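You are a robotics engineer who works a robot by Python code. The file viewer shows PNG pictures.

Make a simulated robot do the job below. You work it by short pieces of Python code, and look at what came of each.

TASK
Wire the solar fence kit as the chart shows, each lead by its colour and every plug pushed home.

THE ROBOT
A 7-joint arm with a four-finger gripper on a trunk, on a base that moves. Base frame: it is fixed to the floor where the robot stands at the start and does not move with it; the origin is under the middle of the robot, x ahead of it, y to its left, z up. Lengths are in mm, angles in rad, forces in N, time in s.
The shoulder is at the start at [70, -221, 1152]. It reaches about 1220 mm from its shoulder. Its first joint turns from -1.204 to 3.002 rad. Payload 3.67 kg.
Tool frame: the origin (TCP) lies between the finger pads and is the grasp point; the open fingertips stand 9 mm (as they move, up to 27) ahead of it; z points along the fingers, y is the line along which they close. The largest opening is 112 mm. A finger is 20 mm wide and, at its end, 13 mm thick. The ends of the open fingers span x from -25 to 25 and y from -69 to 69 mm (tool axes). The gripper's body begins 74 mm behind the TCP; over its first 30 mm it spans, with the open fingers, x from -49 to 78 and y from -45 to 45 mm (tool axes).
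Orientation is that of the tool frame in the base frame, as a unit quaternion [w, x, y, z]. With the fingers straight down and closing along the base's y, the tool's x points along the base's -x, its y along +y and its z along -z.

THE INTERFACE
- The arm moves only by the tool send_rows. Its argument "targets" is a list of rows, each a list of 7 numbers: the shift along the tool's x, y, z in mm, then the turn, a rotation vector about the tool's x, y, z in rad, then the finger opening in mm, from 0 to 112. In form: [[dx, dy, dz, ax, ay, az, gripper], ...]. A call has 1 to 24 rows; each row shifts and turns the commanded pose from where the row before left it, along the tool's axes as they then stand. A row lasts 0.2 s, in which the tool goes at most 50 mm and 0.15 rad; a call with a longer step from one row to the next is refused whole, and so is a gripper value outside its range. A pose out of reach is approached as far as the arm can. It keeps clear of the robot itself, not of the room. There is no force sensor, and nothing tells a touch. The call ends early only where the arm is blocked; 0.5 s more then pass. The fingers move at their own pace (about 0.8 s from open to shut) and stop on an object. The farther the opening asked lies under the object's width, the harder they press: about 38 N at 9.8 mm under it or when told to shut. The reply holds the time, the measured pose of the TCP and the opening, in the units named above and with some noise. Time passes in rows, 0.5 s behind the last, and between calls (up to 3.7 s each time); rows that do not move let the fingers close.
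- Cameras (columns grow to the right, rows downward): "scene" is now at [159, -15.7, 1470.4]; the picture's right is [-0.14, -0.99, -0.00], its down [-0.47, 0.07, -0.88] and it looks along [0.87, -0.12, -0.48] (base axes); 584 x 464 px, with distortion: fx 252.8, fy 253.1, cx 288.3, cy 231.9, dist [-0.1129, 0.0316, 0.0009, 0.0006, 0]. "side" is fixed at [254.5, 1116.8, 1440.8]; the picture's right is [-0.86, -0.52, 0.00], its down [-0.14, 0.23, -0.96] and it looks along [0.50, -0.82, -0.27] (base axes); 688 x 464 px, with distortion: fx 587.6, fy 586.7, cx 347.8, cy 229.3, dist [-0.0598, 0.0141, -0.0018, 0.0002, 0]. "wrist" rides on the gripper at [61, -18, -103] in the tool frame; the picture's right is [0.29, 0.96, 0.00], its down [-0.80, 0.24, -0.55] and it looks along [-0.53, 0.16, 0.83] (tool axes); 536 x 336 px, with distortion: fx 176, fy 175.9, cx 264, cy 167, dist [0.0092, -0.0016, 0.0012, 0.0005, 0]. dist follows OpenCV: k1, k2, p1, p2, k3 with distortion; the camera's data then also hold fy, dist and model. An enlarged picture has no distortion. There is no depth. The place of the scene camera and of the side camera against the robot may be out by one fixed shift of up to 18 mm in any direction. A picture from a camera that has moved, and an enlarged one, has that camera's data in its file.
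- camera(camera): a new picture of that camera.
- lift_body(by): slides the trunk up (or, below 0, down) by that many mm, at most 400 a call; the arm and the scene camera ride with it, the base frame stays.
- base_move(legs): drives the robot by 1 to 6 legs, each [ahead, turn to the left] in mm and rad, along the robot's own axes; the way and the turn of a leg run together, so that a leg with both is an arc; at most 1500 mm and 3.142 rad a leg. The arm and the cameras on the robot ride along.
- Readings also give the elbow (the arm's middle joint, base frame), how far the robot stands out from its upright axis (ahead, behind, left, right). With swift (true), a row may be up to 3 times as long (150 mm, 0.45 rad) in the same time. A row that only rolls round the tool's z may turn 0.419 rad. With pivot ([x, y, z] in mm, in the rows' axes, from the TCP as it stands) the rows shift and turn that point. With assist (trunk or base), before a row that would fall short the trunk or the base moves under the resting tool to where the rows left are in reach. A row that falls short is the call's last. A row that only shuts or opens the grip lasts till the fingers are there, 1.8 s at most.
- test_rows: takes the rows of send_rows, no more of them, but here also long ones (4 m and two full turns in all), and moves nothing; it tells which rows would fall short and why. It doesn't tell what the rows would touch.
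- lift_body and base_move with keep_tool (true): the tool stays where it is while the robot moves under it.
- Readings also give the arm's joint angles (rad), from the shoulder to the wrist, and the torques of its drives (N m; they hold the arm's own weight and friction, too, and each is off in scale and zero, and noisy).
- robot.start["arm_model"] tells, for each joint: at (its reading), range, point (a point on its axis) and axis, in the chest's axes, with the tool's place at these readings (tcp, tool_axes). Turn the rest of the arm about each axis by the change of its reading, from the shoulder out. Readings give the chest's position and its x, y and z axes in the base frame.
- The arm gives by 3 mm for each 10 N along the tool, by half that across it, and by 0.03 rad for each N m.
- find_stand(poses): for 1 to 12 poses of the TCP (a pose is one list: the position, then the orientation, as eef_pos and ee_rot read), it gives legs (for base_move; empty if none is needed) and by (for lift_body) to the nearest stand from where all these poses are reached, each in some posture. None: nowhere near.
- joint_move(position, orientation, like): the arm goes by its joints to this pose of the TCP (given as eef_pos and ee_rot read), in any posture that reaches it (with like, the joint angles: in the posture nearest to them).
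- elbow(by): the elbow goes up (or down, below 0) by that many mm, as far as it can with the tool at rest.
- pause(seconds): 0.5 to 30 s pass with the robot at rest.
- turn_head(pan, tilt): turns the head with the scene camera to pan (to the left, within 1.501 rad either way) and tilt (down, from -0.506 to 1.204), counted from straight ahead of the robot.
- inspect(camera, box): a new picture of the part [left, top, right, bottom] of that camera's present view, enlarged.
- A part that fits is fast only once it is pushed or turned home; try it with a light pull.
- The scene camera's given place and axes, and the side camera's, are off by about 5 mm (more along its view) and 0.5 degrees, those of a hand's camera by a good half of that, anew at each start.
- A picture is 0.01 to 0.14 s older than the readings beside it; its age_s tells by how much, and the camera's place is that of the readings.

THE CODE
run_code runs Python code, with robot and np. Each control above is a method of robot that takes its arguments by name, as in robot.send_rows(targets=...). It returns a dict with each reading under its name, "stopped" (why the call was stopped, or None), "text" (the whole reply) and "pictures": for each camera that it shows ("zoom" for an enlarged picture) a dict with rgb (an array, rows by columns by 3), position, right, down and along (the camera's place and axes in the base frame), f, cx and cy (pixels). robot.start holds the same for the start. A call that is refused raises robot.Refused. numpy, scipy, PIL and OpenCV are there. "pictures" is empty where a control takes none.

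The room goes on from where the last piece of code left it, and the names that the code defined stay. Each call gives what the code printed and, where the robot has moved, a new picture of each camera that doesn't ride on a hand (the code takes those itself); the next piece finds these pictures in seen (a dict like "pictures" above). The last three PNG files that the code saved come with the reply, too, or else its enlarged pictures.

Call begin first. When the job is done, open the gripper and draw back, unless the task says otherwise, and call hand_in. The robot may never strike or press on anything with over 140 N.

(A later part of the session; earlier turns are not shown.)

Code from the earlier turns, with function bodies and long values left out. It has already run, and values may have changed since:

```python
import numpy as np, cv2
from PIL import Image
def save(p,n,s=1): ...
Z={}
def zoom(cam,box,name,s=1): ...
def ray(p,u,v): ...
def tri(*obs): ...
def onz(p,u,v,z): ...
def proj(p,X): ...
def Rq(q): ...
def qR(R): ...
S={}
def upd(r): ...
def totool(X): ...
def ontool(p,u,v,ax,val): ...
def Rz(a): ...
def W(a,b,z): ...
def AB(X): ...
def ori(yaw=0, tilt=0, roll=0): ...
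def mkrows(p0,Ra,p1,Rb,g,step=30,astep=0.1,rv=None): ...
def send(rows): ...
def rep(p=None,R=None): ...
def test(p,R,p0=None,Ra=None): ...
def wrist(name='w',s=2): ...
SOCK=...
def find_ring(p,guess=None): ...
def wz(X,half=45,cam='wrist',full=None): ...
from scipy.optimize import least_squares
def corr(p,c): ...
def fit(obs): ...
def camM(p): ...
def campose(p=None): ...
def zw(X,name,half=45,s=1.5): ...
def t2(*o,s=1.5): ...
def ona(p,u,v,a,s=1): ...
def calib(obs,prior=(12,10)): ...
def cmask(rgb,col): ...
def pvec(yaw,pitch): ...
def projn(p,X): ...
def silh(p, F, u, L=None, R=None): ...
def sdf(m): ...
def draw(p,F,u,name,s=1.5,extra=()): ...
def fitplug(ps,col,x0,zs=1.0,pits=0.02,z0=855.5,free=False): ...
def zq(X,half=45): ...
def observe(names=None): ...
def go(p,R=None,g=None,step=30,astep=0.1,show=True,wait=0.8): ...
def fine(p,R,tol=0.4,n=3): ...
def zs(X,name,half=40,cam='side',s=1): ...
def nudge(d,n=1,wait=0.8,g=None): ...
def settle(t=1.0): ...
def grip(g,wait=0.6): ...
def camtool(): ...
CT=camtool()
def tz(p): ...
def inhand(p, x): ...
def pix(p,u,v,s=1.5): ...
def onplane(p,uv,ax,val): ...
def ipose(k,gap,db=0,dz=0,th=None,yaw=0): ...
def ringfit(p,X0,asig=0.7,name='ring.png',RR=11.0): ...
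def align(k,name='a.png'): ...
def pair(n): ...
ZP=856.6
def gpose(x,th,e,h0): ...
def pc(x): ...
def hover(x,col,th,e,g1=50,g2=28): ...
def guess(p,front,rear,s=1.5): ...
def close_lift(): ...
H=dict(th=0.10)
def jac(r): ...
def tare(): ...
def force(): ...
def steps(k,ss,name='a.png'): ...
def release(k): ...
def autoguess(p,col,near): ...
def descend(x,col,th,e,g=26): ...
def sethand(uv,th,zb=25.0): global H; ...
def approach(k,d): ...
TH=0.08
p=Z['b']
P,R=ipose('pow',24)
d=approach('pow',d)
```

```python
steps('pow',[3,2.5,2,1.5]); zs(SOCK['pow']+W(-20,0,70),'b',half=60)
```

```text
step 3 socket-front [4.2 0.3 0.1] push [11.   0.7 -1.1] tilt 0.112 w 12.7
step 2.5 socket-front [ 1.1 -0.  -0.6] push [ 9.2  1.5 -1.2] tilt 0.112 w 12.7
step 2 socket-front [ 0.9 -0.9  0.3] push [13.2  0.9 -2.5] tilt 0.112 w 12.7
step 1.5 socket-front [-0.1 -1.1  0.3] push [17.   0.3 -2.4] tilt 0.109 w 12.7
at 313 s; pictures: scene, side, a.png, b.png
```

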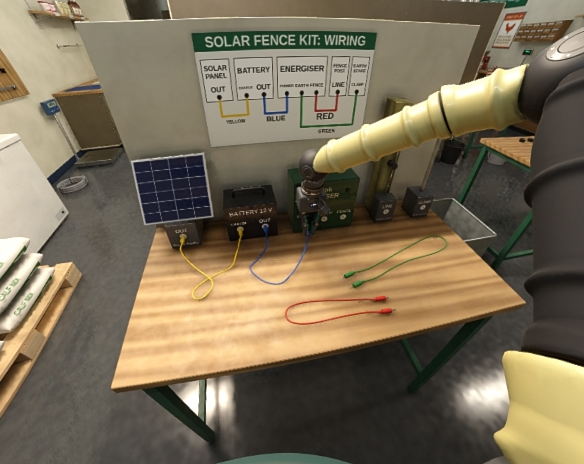

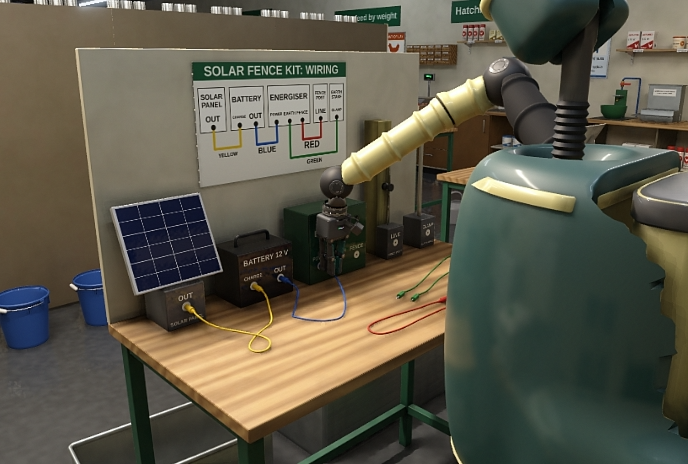

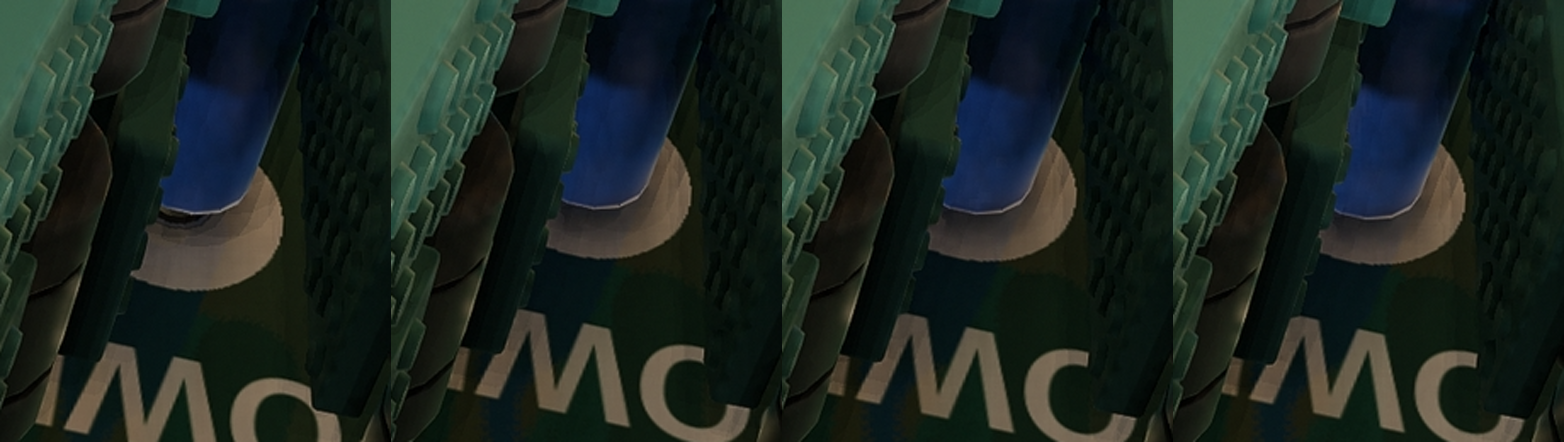

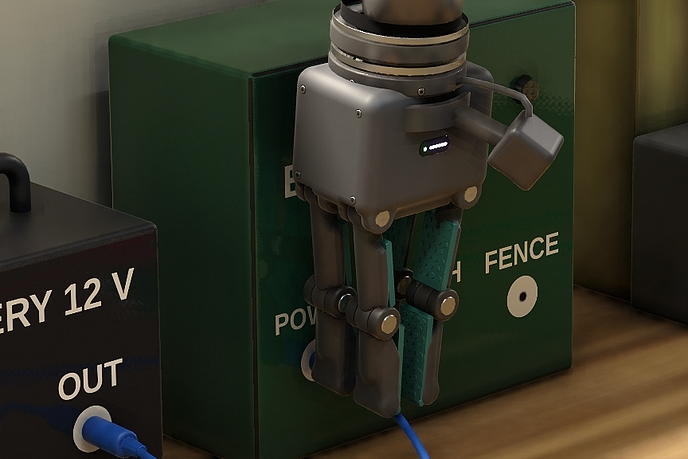

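```python
steps('pow',[1,-7,-2.5,2],'c.png')
def release(k):
    grip(30); nudge([-8,0,4],n=2); nudge([-8,0,20],n=2); nudge([-40,0,60],n=4)
release('pow')
go(W(985,20,1030),ori(-0.1,0.9),g=90)
LAMP=W(1103,-12,1012)
zw(LAMP,'l1',half=45)
go(W(1010,70,1020),ori(-0.8,0.9))
zw(LAMP,'l2',half=45)
zs(SOCK['pow']+W(-15,0,0),'b',half=40)
```

```text
step 1 socket-front [-0.1 -1.1  0.3] push [19.8 -0.2 -2. ] tilt 0.106 w 12.7
step -7 socket-front [ 0.  -0.3  0.2] push [ 0.1 -2.  -0.5] tilt 0.118 w 12.7
step -2.5 socket-front [ 0.3 -0.4 -0.2] push [-7.8 -1.1  0.5] tilt 0.125 w 12.7
step 2 socket-front [ 0.4 -0.7 -0. ] push [-3.  -1.6 -0.2] tilt 0.122 w 12.7
w 29.7
moved [-7.2 -0.1  4.7] tcp [1056.   126.4  922.7] enc [1056.1  125.9  922.6] w 29.7 tq [41.57, -7.8, 12.89, -8.37, -0.58, 0.23, 0.23]
moved [-7.3  1.  19.4] tcp [1048.7  127.4  942.1] enc [1049.4  127.7  942.5] w 29.7 tq [40.86, -8.61, 12.83, -8.43, -0.66, 0.23, 0.24]
moved [-39.3  -0.6  60.8] tcp [1009.4  126.9 1002.9] enc [1009.1  126.9 1002.9] w 29.7 tq [37.57, -9.92, 13.22, -8.93, -0.65, 0.28, 0.32]
tcp [ 984.6   20.4 1029.1] w 89.8 err [-0.4  0.4 -0.9] rot(mrad) [-2.   4.1  0.1] q [2.6, 0.96, 0.37, 2.32, -2.42, -0.88, 1.73]
tcp [1008.1   70.9 1020.4] w 89.8 err [-1.9  0.9  0.4] rot(mrad) [5.5 0.1 5. ] q [2.36, 0.59, 0.61, 2.15, -2.03, -1.38, 2.29]
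at 332 s; pictures: scene, side, l1.png, l2.png, b.png
```

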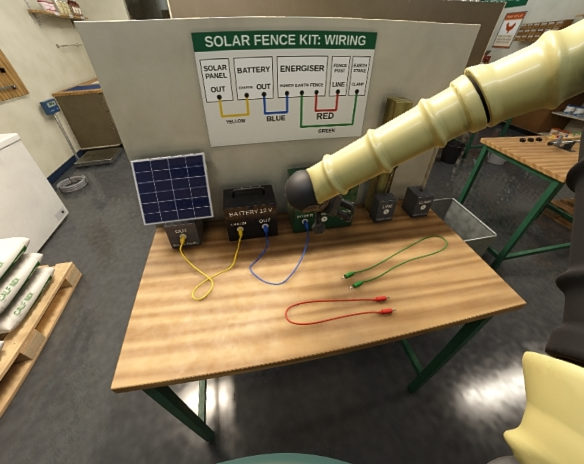

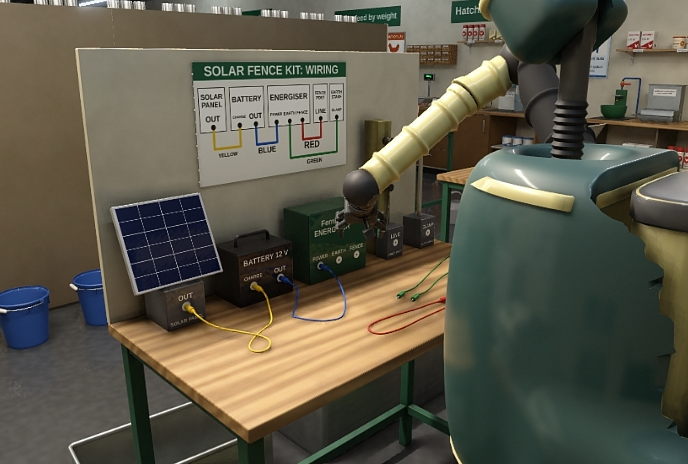

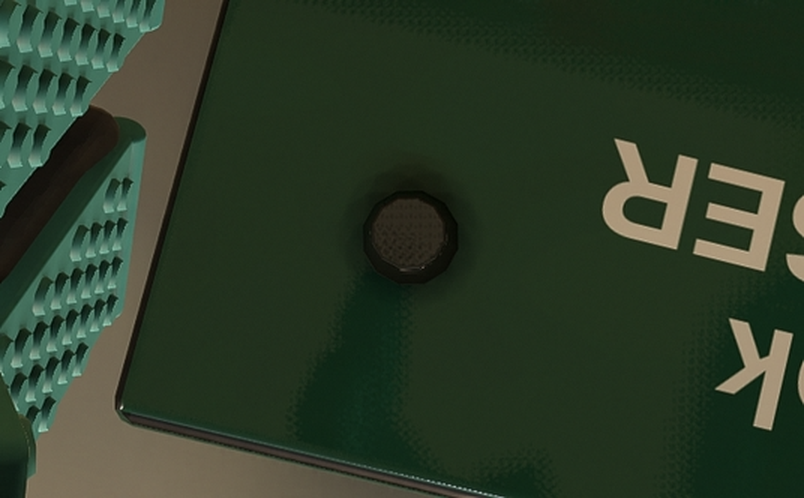

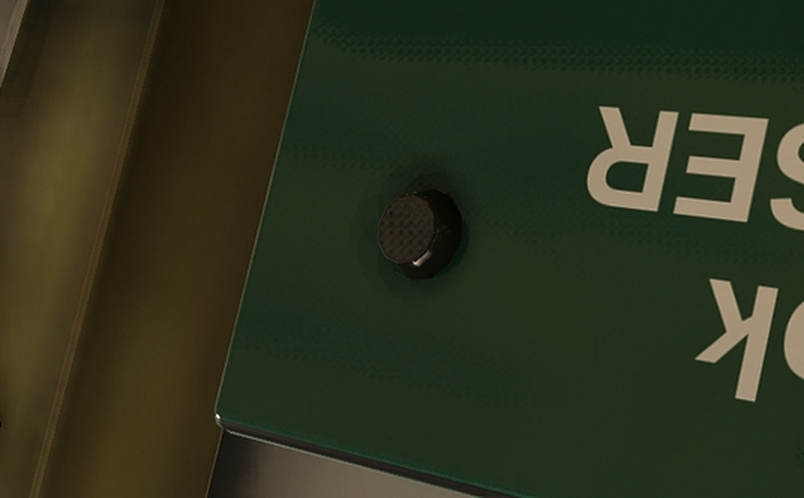

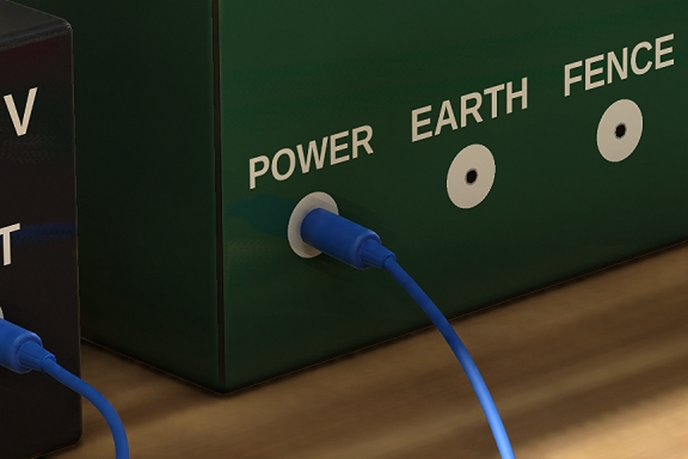

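```python
print('lamp top',t2(('l1',408,233),('l2',408,228)),'base',t2(('l1',411,237),('l2',423,235)))
print('corner',t2(('l1',120,410),('l2',217,418)))
print('dia',ona(Z['l1'],363,237,1107,1.5),ona(Z['l1'],459,237,1107,1.5))
go(W(930,30,1030),ori(0,0.3),g=60)
go(W(865,-10,960),ori(1.6,TH))
p=zq(W(865,35,ZP),half=80); Z['a']=p; save(p,'a.png',1.5)
for g0 in (W(886,35,ZP),W(845,35,ZP)):
    x=fitplug([p],'g',autoguess(p,'g',g0),z0=ZP,zs=0.2)
zs(W(900,-130,ZP),'b',half=100,cam='scene',s=1.5)
```

```text
lamp top (array([1103.5,  -12.3, 1008.3]), [0.4, 0.4]) base (array([1107.6,  -12.1, 1008.4]), [0.3, 0.3])
corner (array([1109. ,  -49.9, 1046.3]), [0.1, 0.1])
dia [1107.   -19.5 1010.6] [1107.    -4.6 1006.9]
tcp [ 930.5   28.4 1029.8] w 59.6 err [ 0.5 -1.6 -0.2] rot(mrad) [-2.3 -2.2 -3.4] q [2.57, 1.0, 0.56, 2.17, -1.48, -1.06, 0.97]
tcp [866.4  -9.3 960.2] w 59.6 err [1.4 0.7 0.2] rot(mrad) [-0.6 -0.4 -4.1] q [2.47, 1.16, 0.57, 2.15, -1.31, -1.23, -0.81]
plug front [881.1  58.9 856.6] yaw 1.857 pitch -0.001 [] median res 0.17
plug front [843.   47.4 856.6] yaw 1.861 pitch -0.000 [] median res 0.21
at 339 s; pictures: scene, side, a.png, fit.png, b.png
```

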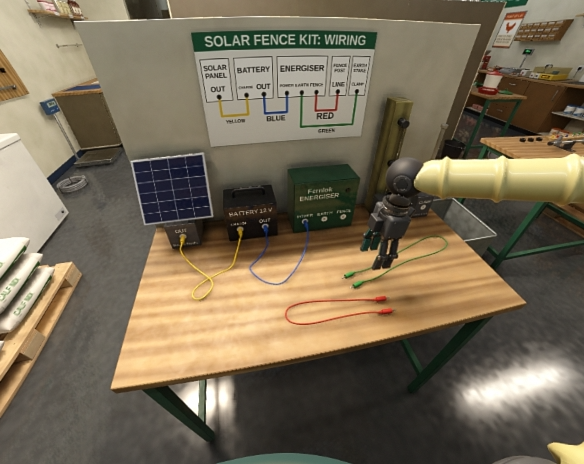

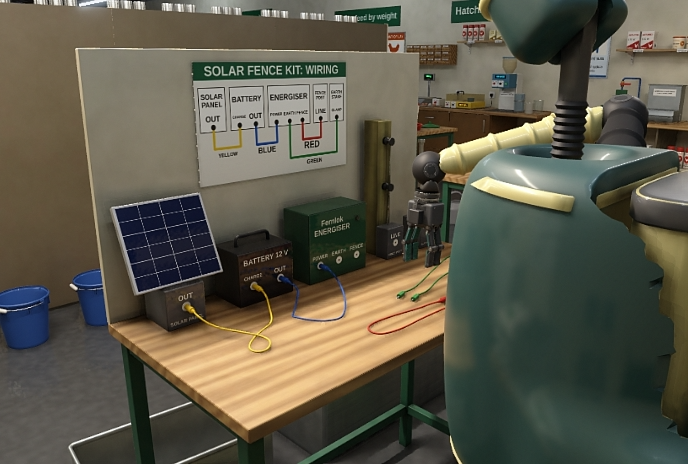

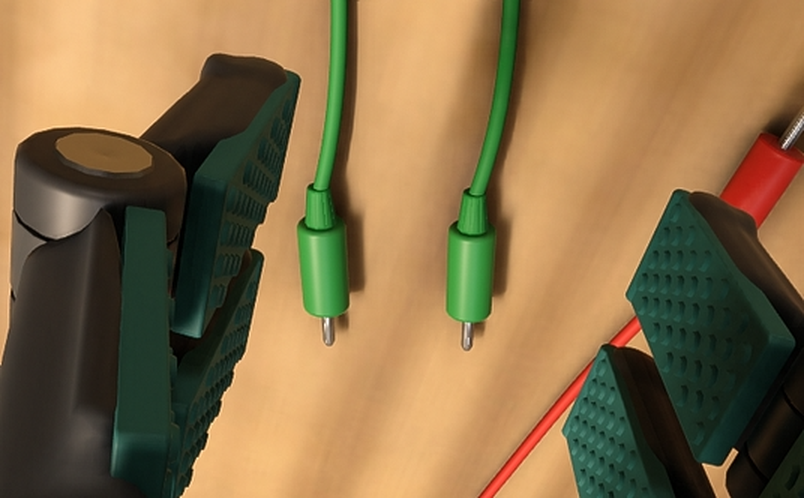

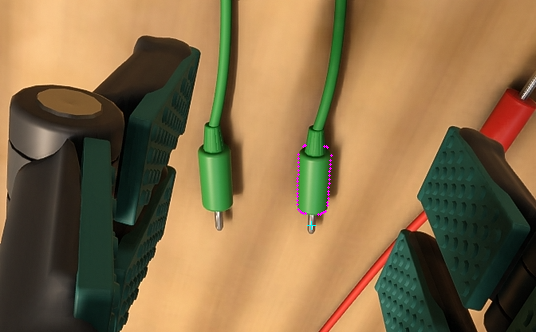

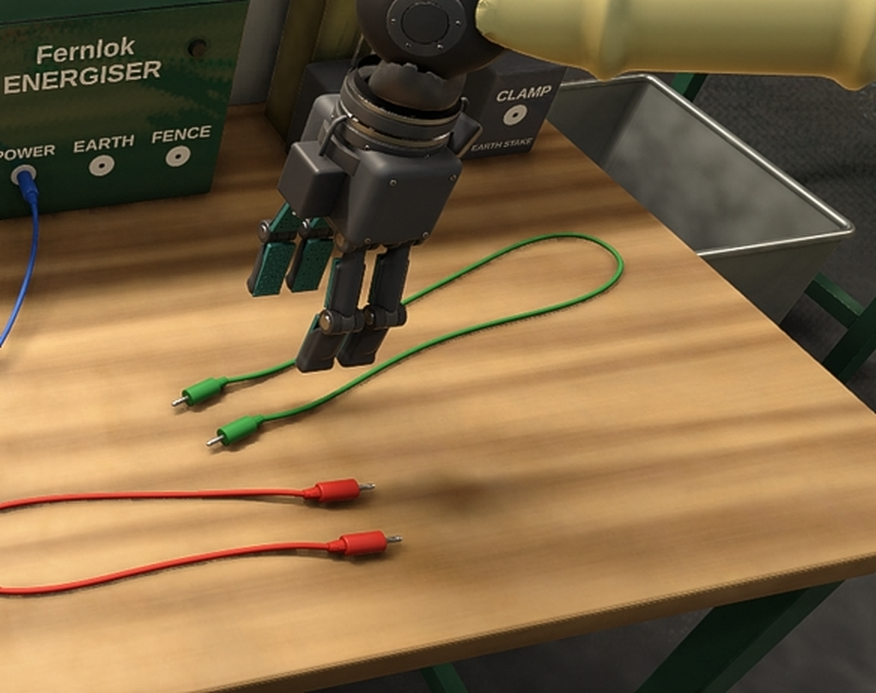

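```python
x=fitplug([Z['a']],'g',[881.1,58.9,1.857],z0=ZP,zs=0.2)
E=14; TH=0.075
P,R=gpose(x,TH,E,45); go(P,R,g=50)
p1=zq(pc(x)); xf=fitplug([Z['a'],p1],'g',x[[0,1,3]],z0=ZP,zs=0.2,free=True); Z['p1']=p1; save(p1,'a.png',1.5)
```

```text
plug front [881.1  58.9 856.6] yaw 1.857 pitch -0.001 [] median res 0.17
tcp [892.3  19.8 924.4] w 49.5 err [-0.4  0.   0.2] rot(mrad) [-1.7 -3.1  4.2] q [2.34, 1.05, 0.62, 2.11, -1.31, -1.14, -1.03]
plug front [881.1  57.  859.9] yaw 1.859 pitch 0.000 [25.8  6.1] median res 0.10
at 341 s; pictures: scene, side, fit.png, a.png
```

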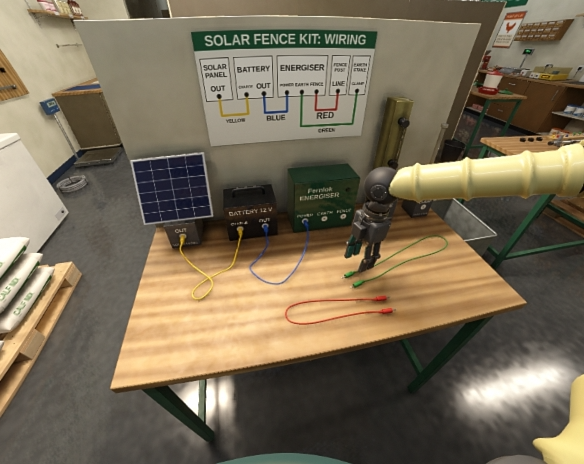

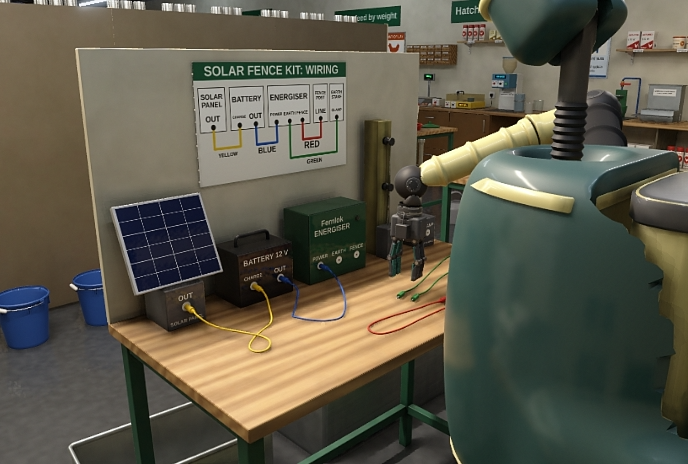

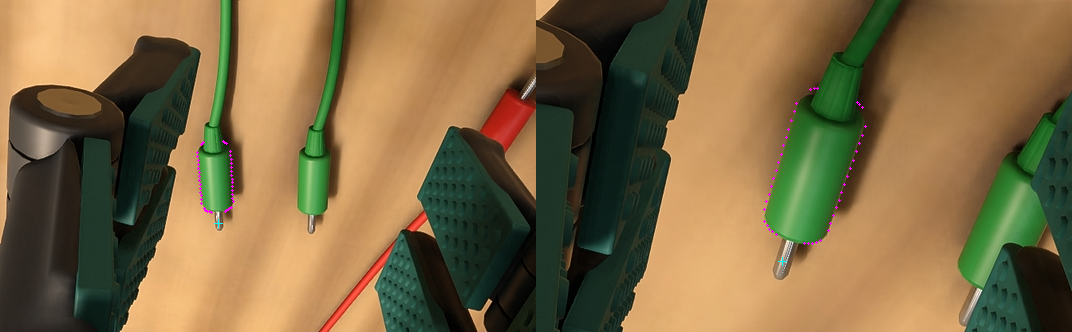

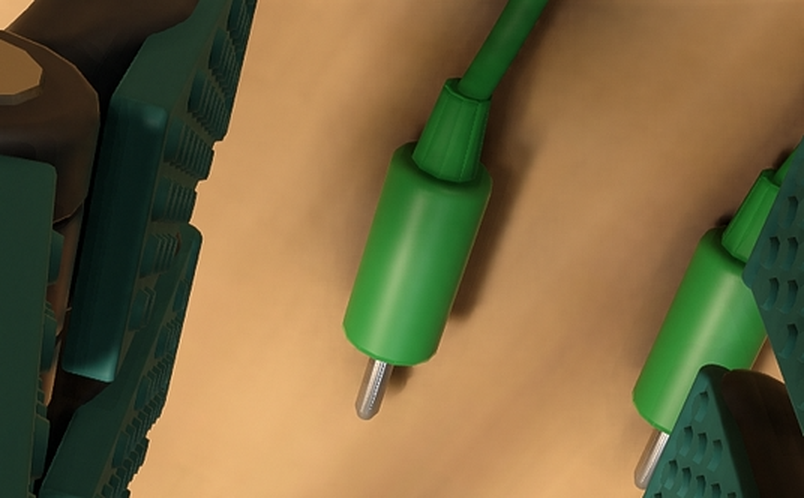

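```python
x=fitplug([p1],'g',x[[0,1,3]],z0=ZP,zs=0.05)
Q=onz(p1,*pix(0,367,407),ZP)-W(*x[:3]); print('ball ahead',Q@pvec(x[3],0))
P,R=gpose(x,TH,E,16); go(P,R,g=28)
p=zq(pc(x)); x=fitplug([p],'g',x[[0,1,3]],z0=ZP,zs=0.2); print(inhand(p,x)[0])
x=descend(x,'g',TH,E)
grip(18); grip(0); nudge([0,0,25],n=3)
pin=zq(S['p']+S['R']@np.array([-40,0,22])); Z['pin']=pin; save(pin,'a.png',1.5)
zs(S['p']+S['R']@np.array([-20,0,5]),'b',half=35)
```

```text
plug front [880.   59.1 856.6] yaw 1.865 pitch -0.000 [] median res 0.17
ball ahead 12.080235415880322
tcp [892.1  19.2 894.4] w 27.6 err [ 0.3 -0.7 -0.8] rot(mrad) [-0.7  0.3 -3.5] q [2.3, 1.04, 0.6, 2.1, -1.34, -1.09, -1.03]
plug front [882.   58.  856.6] yaw 1.871 pitch -0.001 [] median res 0.25
[-36.8  -0.3  40.8]
w 25.6
tcp [895.5  18.5 884. ] w 25.6 err [ 0.5 -0.7  0.8] rot(mrad) [ 1.6  1.3 -1.3] q [2.27, 1.04, 0.61, 2.09, -1.36, -1.08, -1.03]
moved [-0.6 -0.2 -5.3] tcp [895.   18.4 878.7] enc [894.5  17.9 878.8] w 25.2 tq [28.67, -16.36, 13.76, -2.53, -0.3, 0.56, 0.24]
press 1.2 bench z 849.9
plug front [882.3  57.2 856.6] yaw 1.865 pitch 0.000 [] median res 0.18
in tool [-38.7   1.3  25. ] [-99.7  -0.3   7.3]
w 18.6
w 13.3
moved [ 0.4  0.3 25. ] tcp [894.8  19.1 902.8] enc [894.1  18.8 903.5] w 13.3 tq [29.64, -16.37, 15.1, -3.74, -0.41, 0.21, 0.27]
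at 352 s; pictures: scene, side, fit.png, a.png, b.png
```

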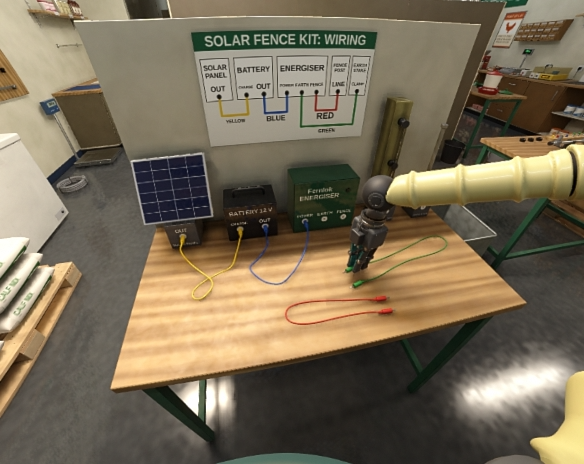

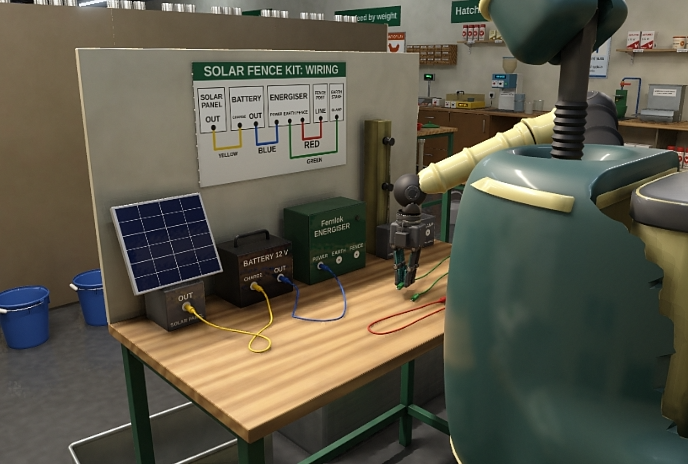

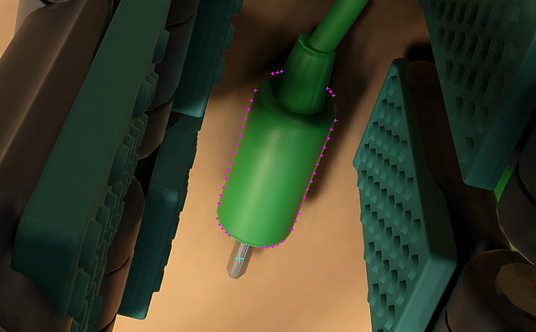

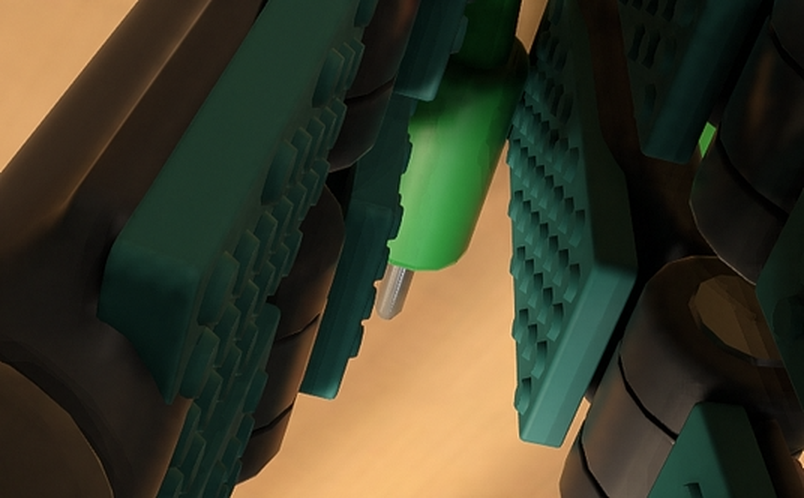

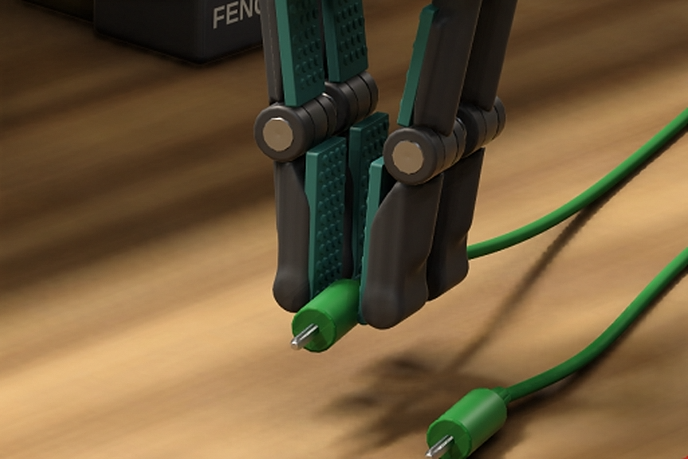

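```python
def sethand(uv,th,zb=25.0,bl=6.8,br=2.7):
    global H
    H=dict(th=th,br=br); H['B']=onplane(tz(Z['pin']),pix(0,*uv),2,zb); H['F']=H['B']+bl*np.array([0.997,0,-0.072]); print(H)
sethand((390,308),0.08,zb=25.4,bl=12,br=2)
X,e=tri((Z['pin'],*pix(0,390,308)),(Z['b'],297,344)); print(totool(X),e)
go(W(895,-40,990),ori(1.6,TH),step=20)
go(W(900,-170,1060),ori(0.9,TH),step=20)
go(W(930,-300,1040),ori(0.2,TH),step=20)
P,R=ipose('clamp',80,dz=40); go(P,R,step=15)
zs(W(930,-200,ZP),'b',half=120,cam='scene',s=1.5)
```

```text
{'th': 0.08, 'br': 2, 'B': array([-51.6,   1.7,  25.4]), 'F': array([-39.7,   1.7,  24.5])}
[-52.7   1.2  27.3] [0.1, 0.1]
tcp [895.  -39.6 989.7] w 13.3 err [ 0.   0.4 -0.3] rot(mrad) [ 5.8 -3.1 -0.2] q [2.48, 1.16, 0.6, 2.06, -1.26, -1.29, -0.9]
tcp [ 900.5 -171.2 1060.1] w 13.3 err [ 0.5 -1.2  0.1] rot(mrad) [-6.6  1.4 -2.6] q [2.71, 1.32, 0.53, 1.92, -1.3, -1.51, -0.43]
tcp [ 929.6 -299.5 1041.7] w 13.3 err [-0.4  0.5  1.7] rot(mrad) [ 0.4  0.5 -2.4] q [2.66, 1.37, 0.54, 1.7, -1.4, -1.53, 0.04]
tcp [ 984.5 -344.2  958.7] w 13.3 err [-1.4  0.3 -0.8] rot(mrad) [ 5.6  0.9 -1.6] q [2.44, 1.26, 0.52, 1.52, -1.33, -1.3, 0.11]
at 363 s; pictures: scene, side, b.png
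```

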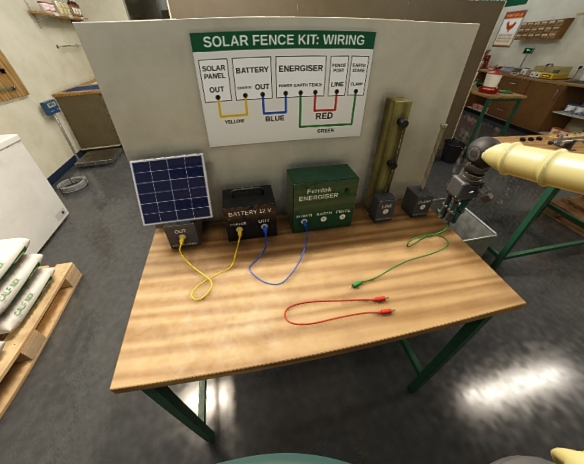

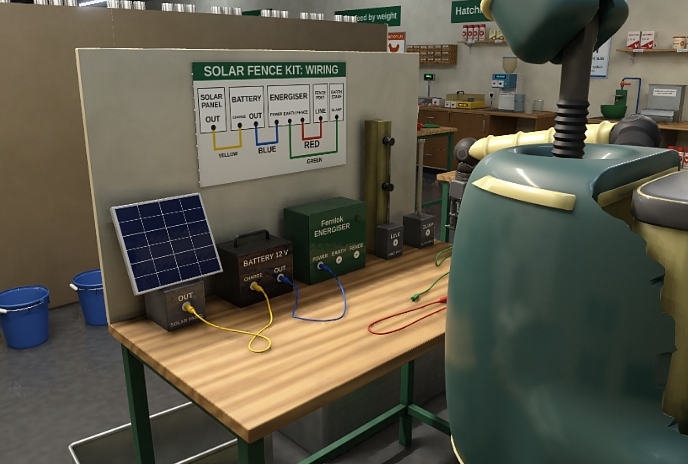

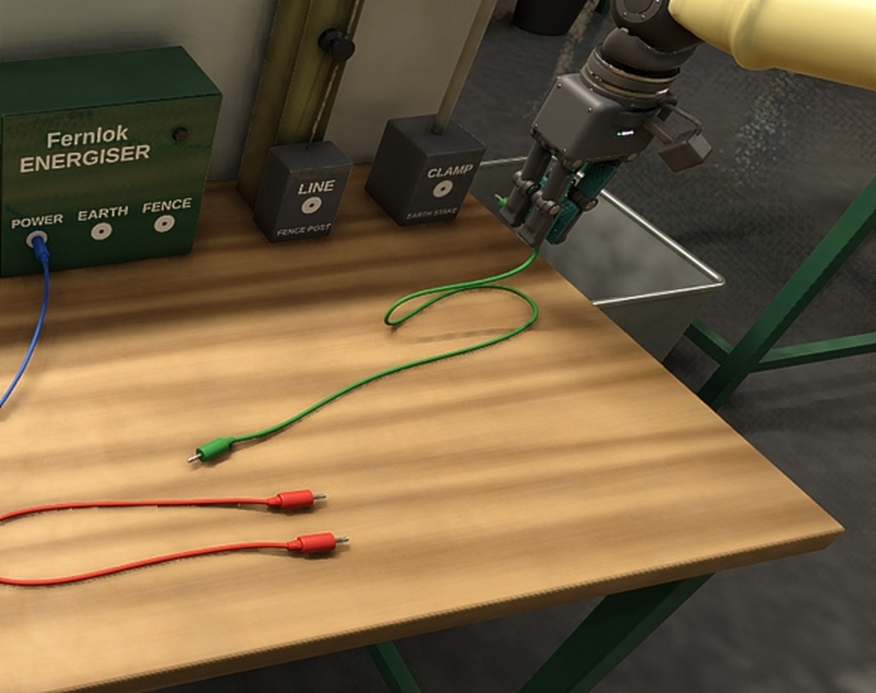

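```python
def align(k,name='a.png'):
    p=zq(S['p']+S['R']@(H['B']),half=45); Z['al']=p
    X,im,n,r=ringfit(p,SOCK[k])
    M=camM(p)@camM(CT).T; B=p['position']+M@(H['B']-CT['position'])
    d=AB(X-B)
    for Y,c in ((X,(255,0,0)),(B,(0,255,255)),(B+W(d[0],0,0),(0,255,0))):
        q=projn(p,Y);cv2.drawMarker(im,tuple(int(round(t)) for t in (q+0.5)*1.5-0.5),c,cv2.MARKER_CROSS,9,1)
    Image.fromarray(im).save(name)
    print('socket-ball',d,' tip gap %.1f'%(d[0]-H['br']),'ring vs map',AB(X-SOCK[k]),n,'res %.2f'%r); return d
P,R=ipose('clamp',28); go(P,R,step=15)
d=align('clamp')
zs(SOCK['clamp']+W(-15,0,5),'b',half=25,cam='scene',s=1.5)
print(S['r']['robot x, y, heading'],S['r']['head pan, tilt'])
```

```text
tcp [1038.6 -345.   916.6] w 13.3 err [ 0.7 -0.4 -2.9] rot(mrad) [-2.1 -0.  -2.7] q [2.24, 1.14, 0.56, 1.38, -1.23, -1.18, 0.06]
socket-ball [15.   1.5  2.6]  tip gap 13.0 ring vs map [ 0.4  0.9 -0.2] 88 res 0.03
[361.3, 268.3, -0.254] [-0.201, 0.7]
at 365 s; pictures: scene, side, a.png, b.png
```

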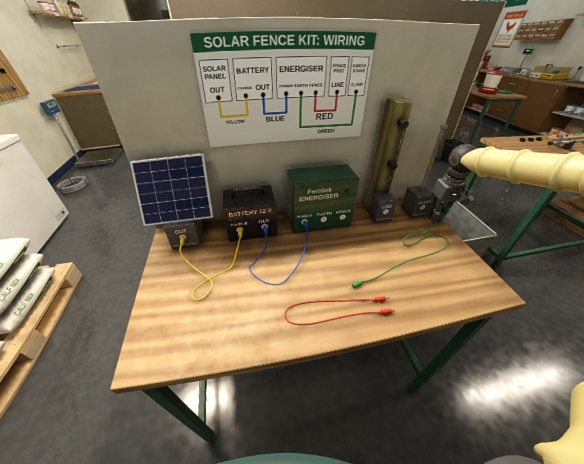

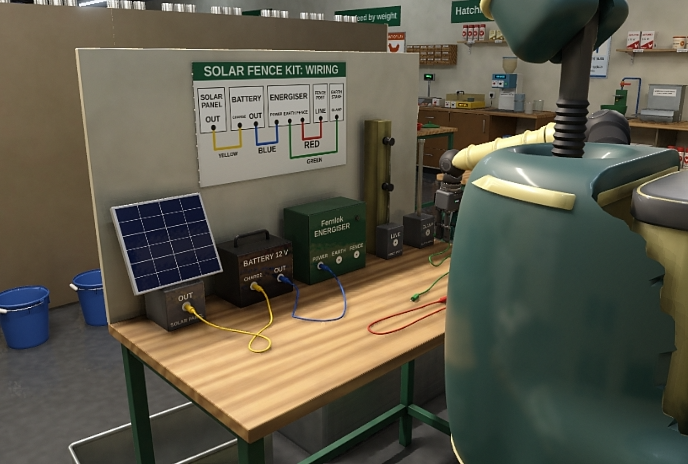

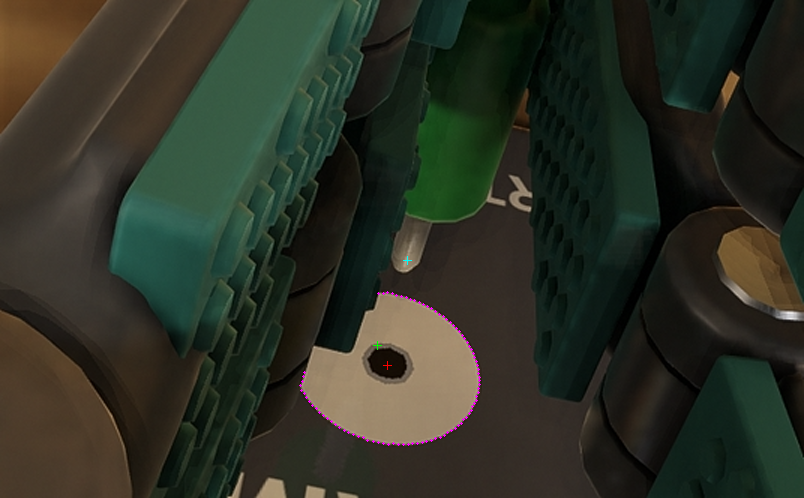

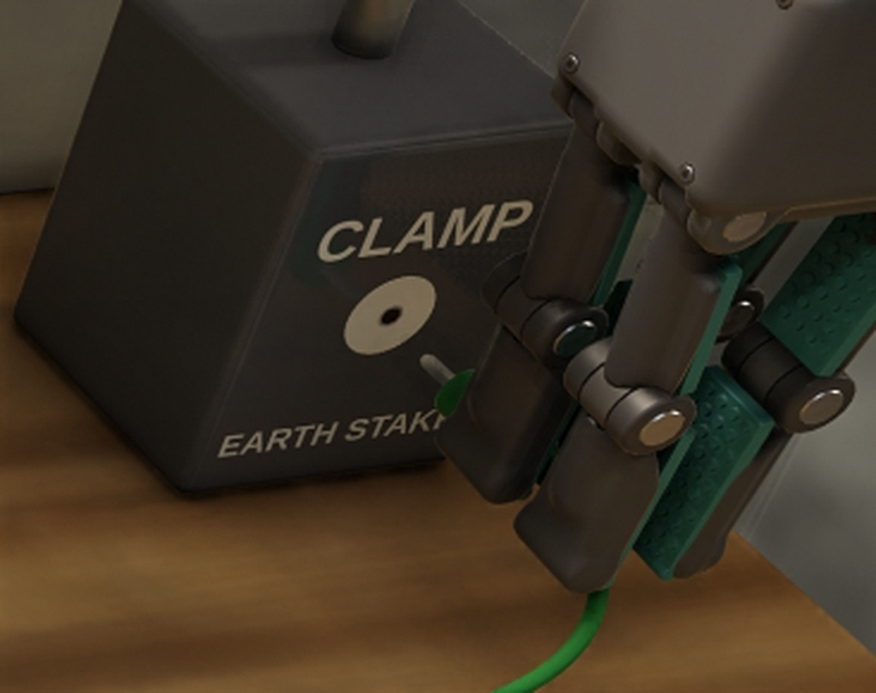

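```python
def stereo(k,d,ph,us,ub,s=1.5):
    X=SOCK[k]; pw=Z['al']; obs=np.array(pix(0,*us,s))-np.array(pix(0,*ub,s))
    ow=projn(pw,X)-projn(pw,X-W(*d))
    mh=((X-ph['position'])@ph['along'])/ph['f']; mw=((X-pw['position'])@pw['along'])/pw['f']
    f=lambda D: np.r_[(projn(ph,X)-projn(ph,X-W(*D))-obs)*mh/0.3,(projn(pw,X)-projn(pw,X-W(*D))-ow)*mw/0.15]
    r=least_squares(f,d); print('stereo',r.x,'res',r.fun); return r.x
d2=stereo('clamp',d,Z['b'],(390,316),(428,362))
```

```text
stereo [14.5  1.5  3.2] res [ 0.3  1.3 -0.1  0.6]
at 365 s; pictures: none, as the robot has not moved
```

```python
nudge([8.5,1.5,2.9],n=3); d=align('clamp')
zs(SOCK['clamp']+W(-15,0,5),'b',half=25,cam='scene',s=1.5)
```

```text
moved [8.2 1.9 5.4] tcp [1046.7 -343.1  922. ] enc [1047.2 -343.   922.1] w 12.9 tq [33.6, -23.03, 15.88, -6.37, -0.49, 0.29, 0.27]
socket-ball [ 7.4 -0.3 -1.9]  tip gap 5.4 ring vs map [-0.1  1.   0.6] 61 res 0.02
at 368 s; pictures: scene, side, a.png, b.png
```

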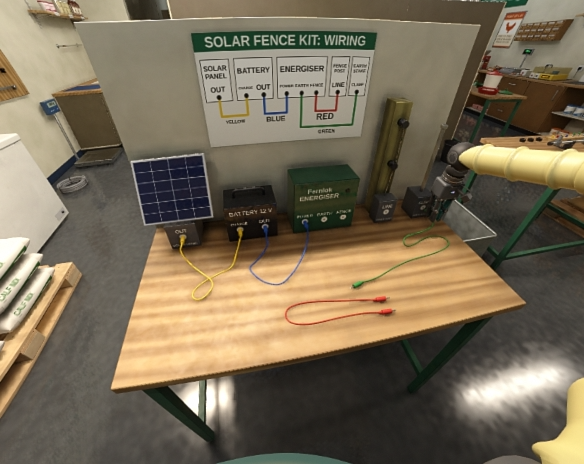

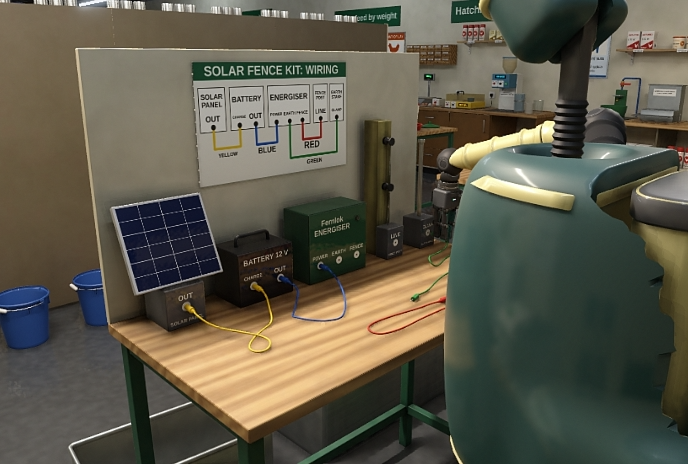

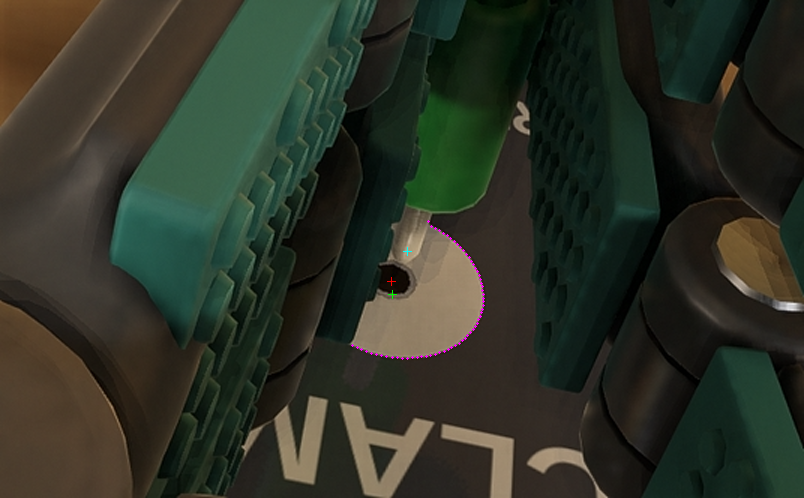

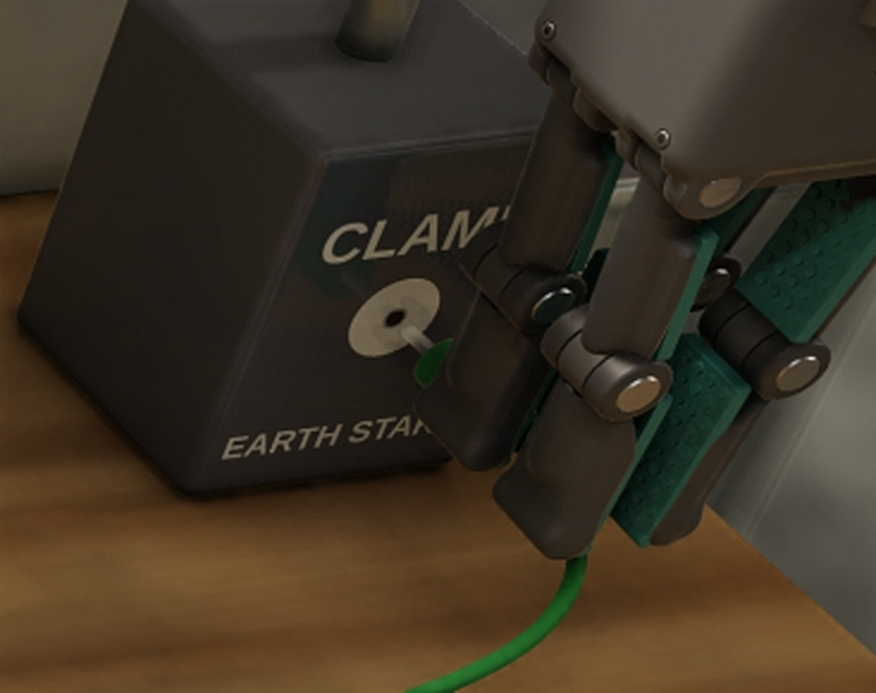

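```python
d2=stereo('clamp',d,Z['b'],(395,318),(411,331))
nudge([1.5,-0.2,-1.0],n=2,wait=1.5); d=align('clamp')
zs(SOCK['clamp']+W(-15,0,5),'b',half=25,cam='scene',s=1.5)
```

```text
stereo [ 6.4 -0.4 -0.9] res [ 0.2  0.7 -0.   0.3]
moved [ 1.3  0.1 -2.2] tcp [1048.1 -343.   919.8] enc [1048.  -342.5  919.1] w 12.9 tq [33.52, -23.04, 15.28, -6.65, -0.48, 0.31, 0.33]
socket-ball [ 5.8 -0.7 -0.1]  tip gap 3.8 ring vs map [0.1 0.2 0.9] 60 res 0.03
at 370 s; pictures: scene, side, a.png, b.png
```

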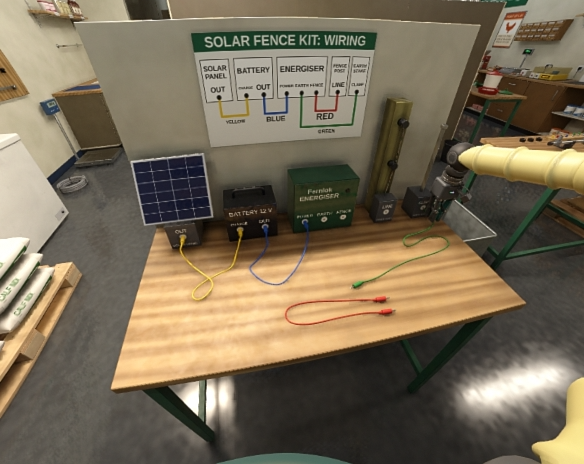

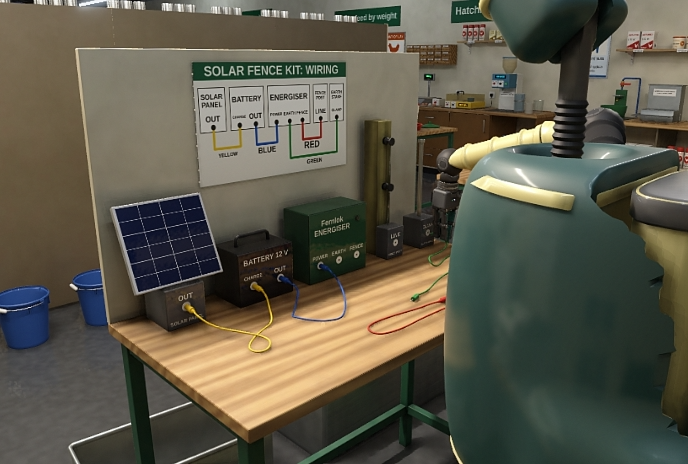

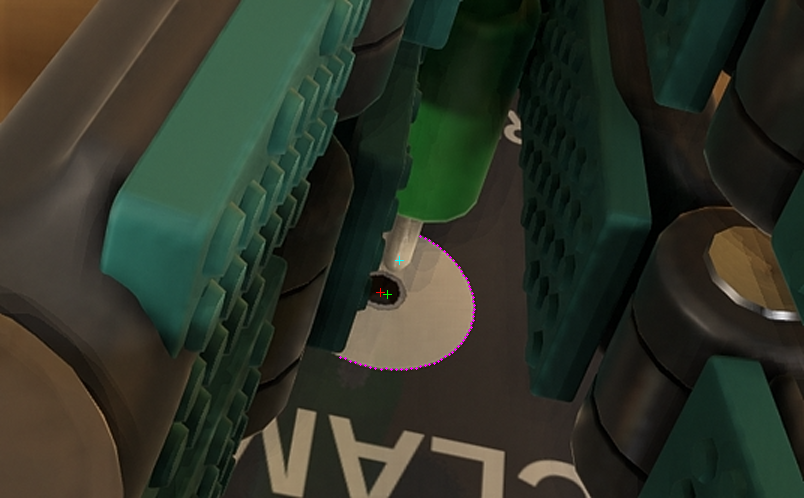

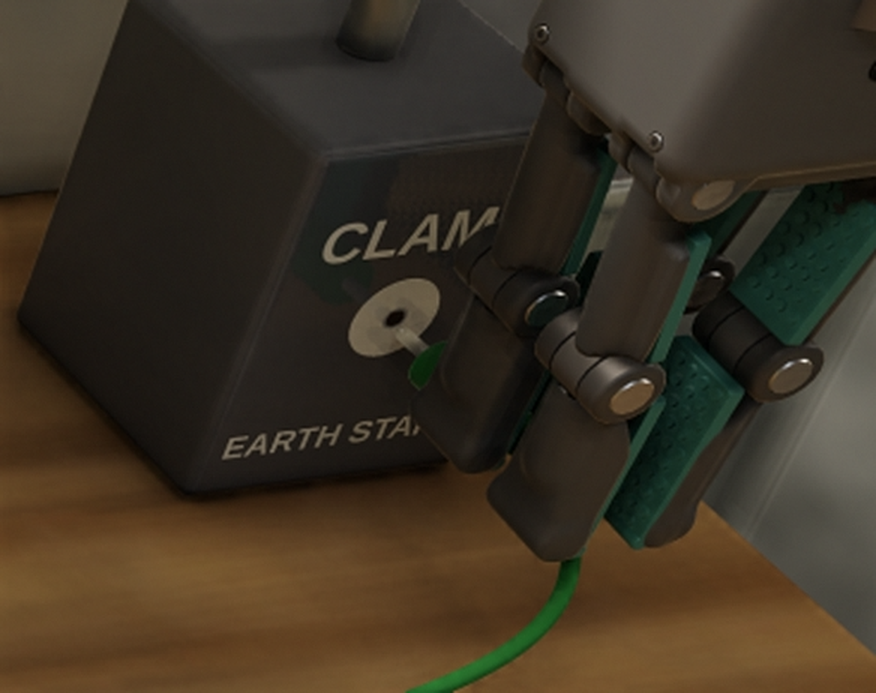

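```python
d2=stereo('clamp',d,Z['b'],(395,318),(405,334))
nudge([1.5,-0.6,0.3],n=1); tare()
steps('clamp',[3,3,3])
zs(SOCK['clamp']+W(-15,0,5),'b',half=25,cam='scene',s=1.5)
```

```text
stereo [ 5.3 -0.8  0.5] res [ 0.3  1.3 -0.1  0.6]
moved [ 1.4 -0.8  0.3] tcp [1049.5 -343.8  920. ] enc [1049.8 -343.2  920.2] w 12.9 tq [33.75, -23.1, 15.07, -7.0, -0.52, 0.3, 0.27]
step 3 socket-front [13.3 -1.1 -1.3] push [ 0.5 -0.2 -0.3] tilt 0.081 w 12.9
step 3 socket-front [11.3 -0.4 -2.4] push [ 2.3 -1.6 -0.3] tilt 0.080 w 12.9
step 3 socket-front [ 7.9 -0.4 -2.5] push [ 2.  -1.9  0.8] tilt 0.077 w 12.9
at 376 s; pictures: scene, side, a.png, b.png
```

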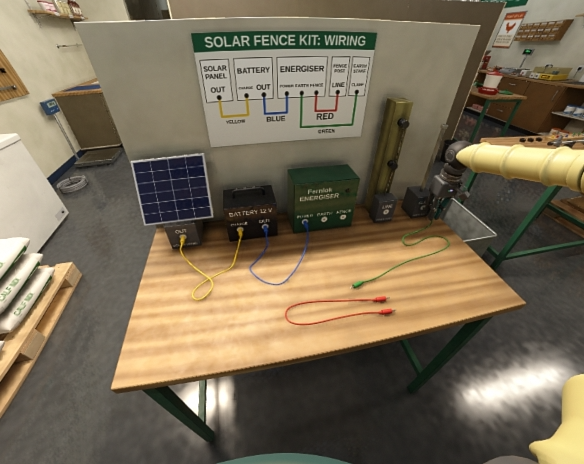

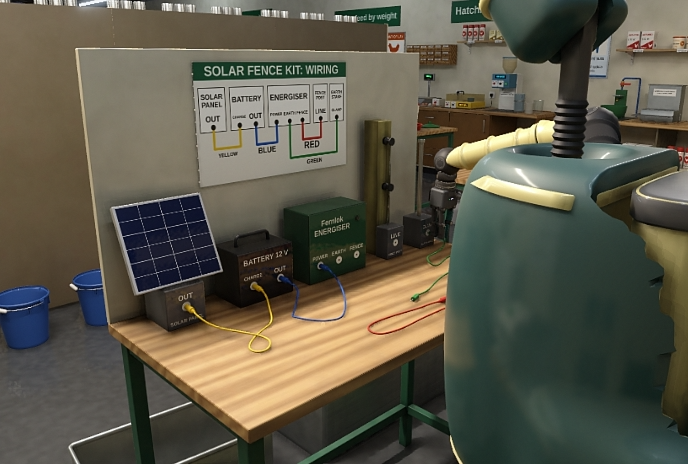

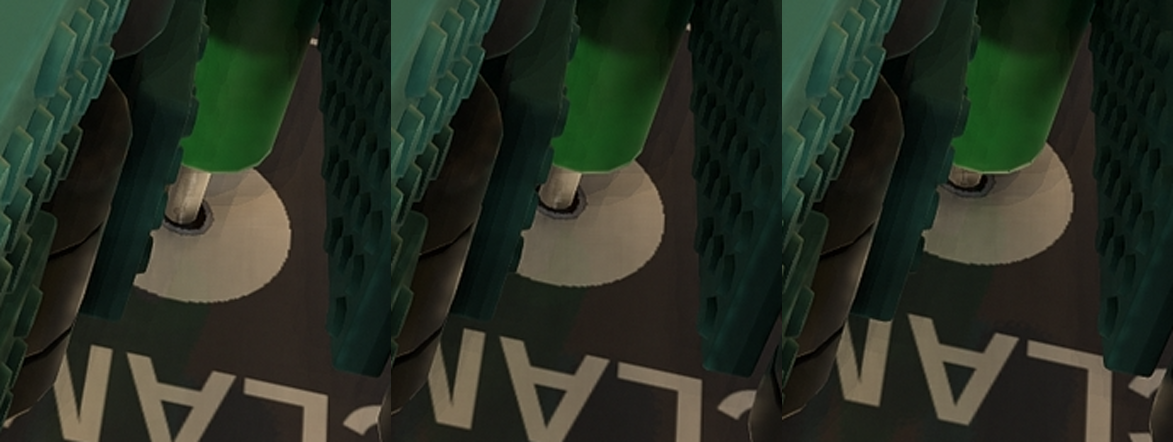

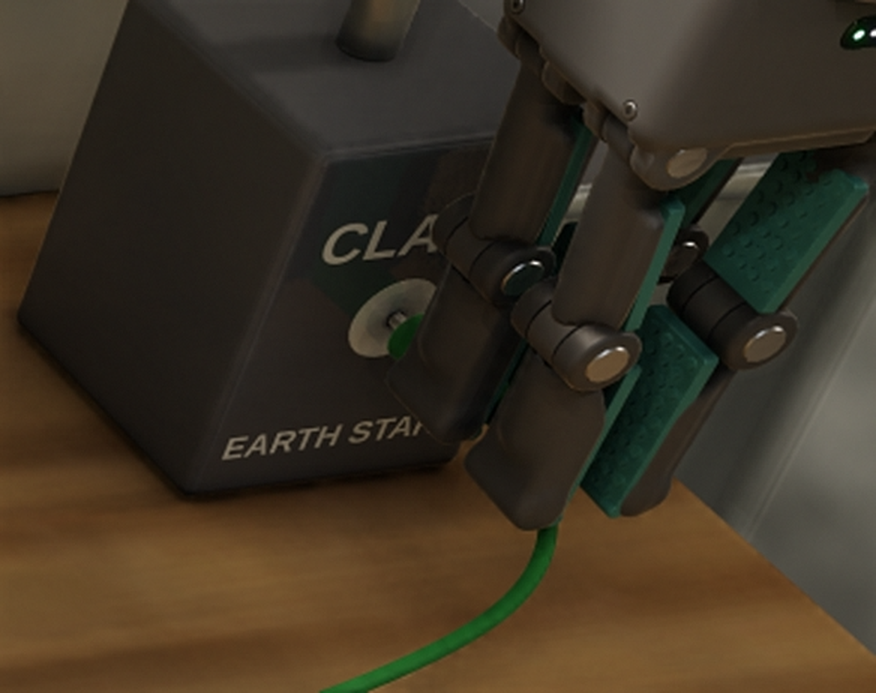

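```python
steps('clamp',[3,3,3,2.5,2])
zs(SOCK['clamp']+W(-15,0,5),'b',half=25,cam='scene',s=1.5)
```

```text
step 3 socket-front [ 6.3 -1.  -1.1] push [ 8.5  0.6 -1.1] tilt 0.076 w 12.9
step 3 socket-front [ 5.1 -0.4 -1.2] push [11.8 -1.6 -1.9] tilt 0.075 w 12.9
step 3 socket-front [ 1.4 -0.9 -1.6] push [10.4 -2.5 -1.2] tilt 0.075 w 12.9
step 2.5 socket-front [ 1.3 -0.5 -1.7] push [17.7 -1.8 -1.6] tilt 0.068 w 12.9
step 2 socket-front [ 1.4 -1.2 -2.3] push [24.  -2.8 -2. ] tilt 0.063 w 12.9
at 383 s; pictures: scene, side, a.png, b.png
```

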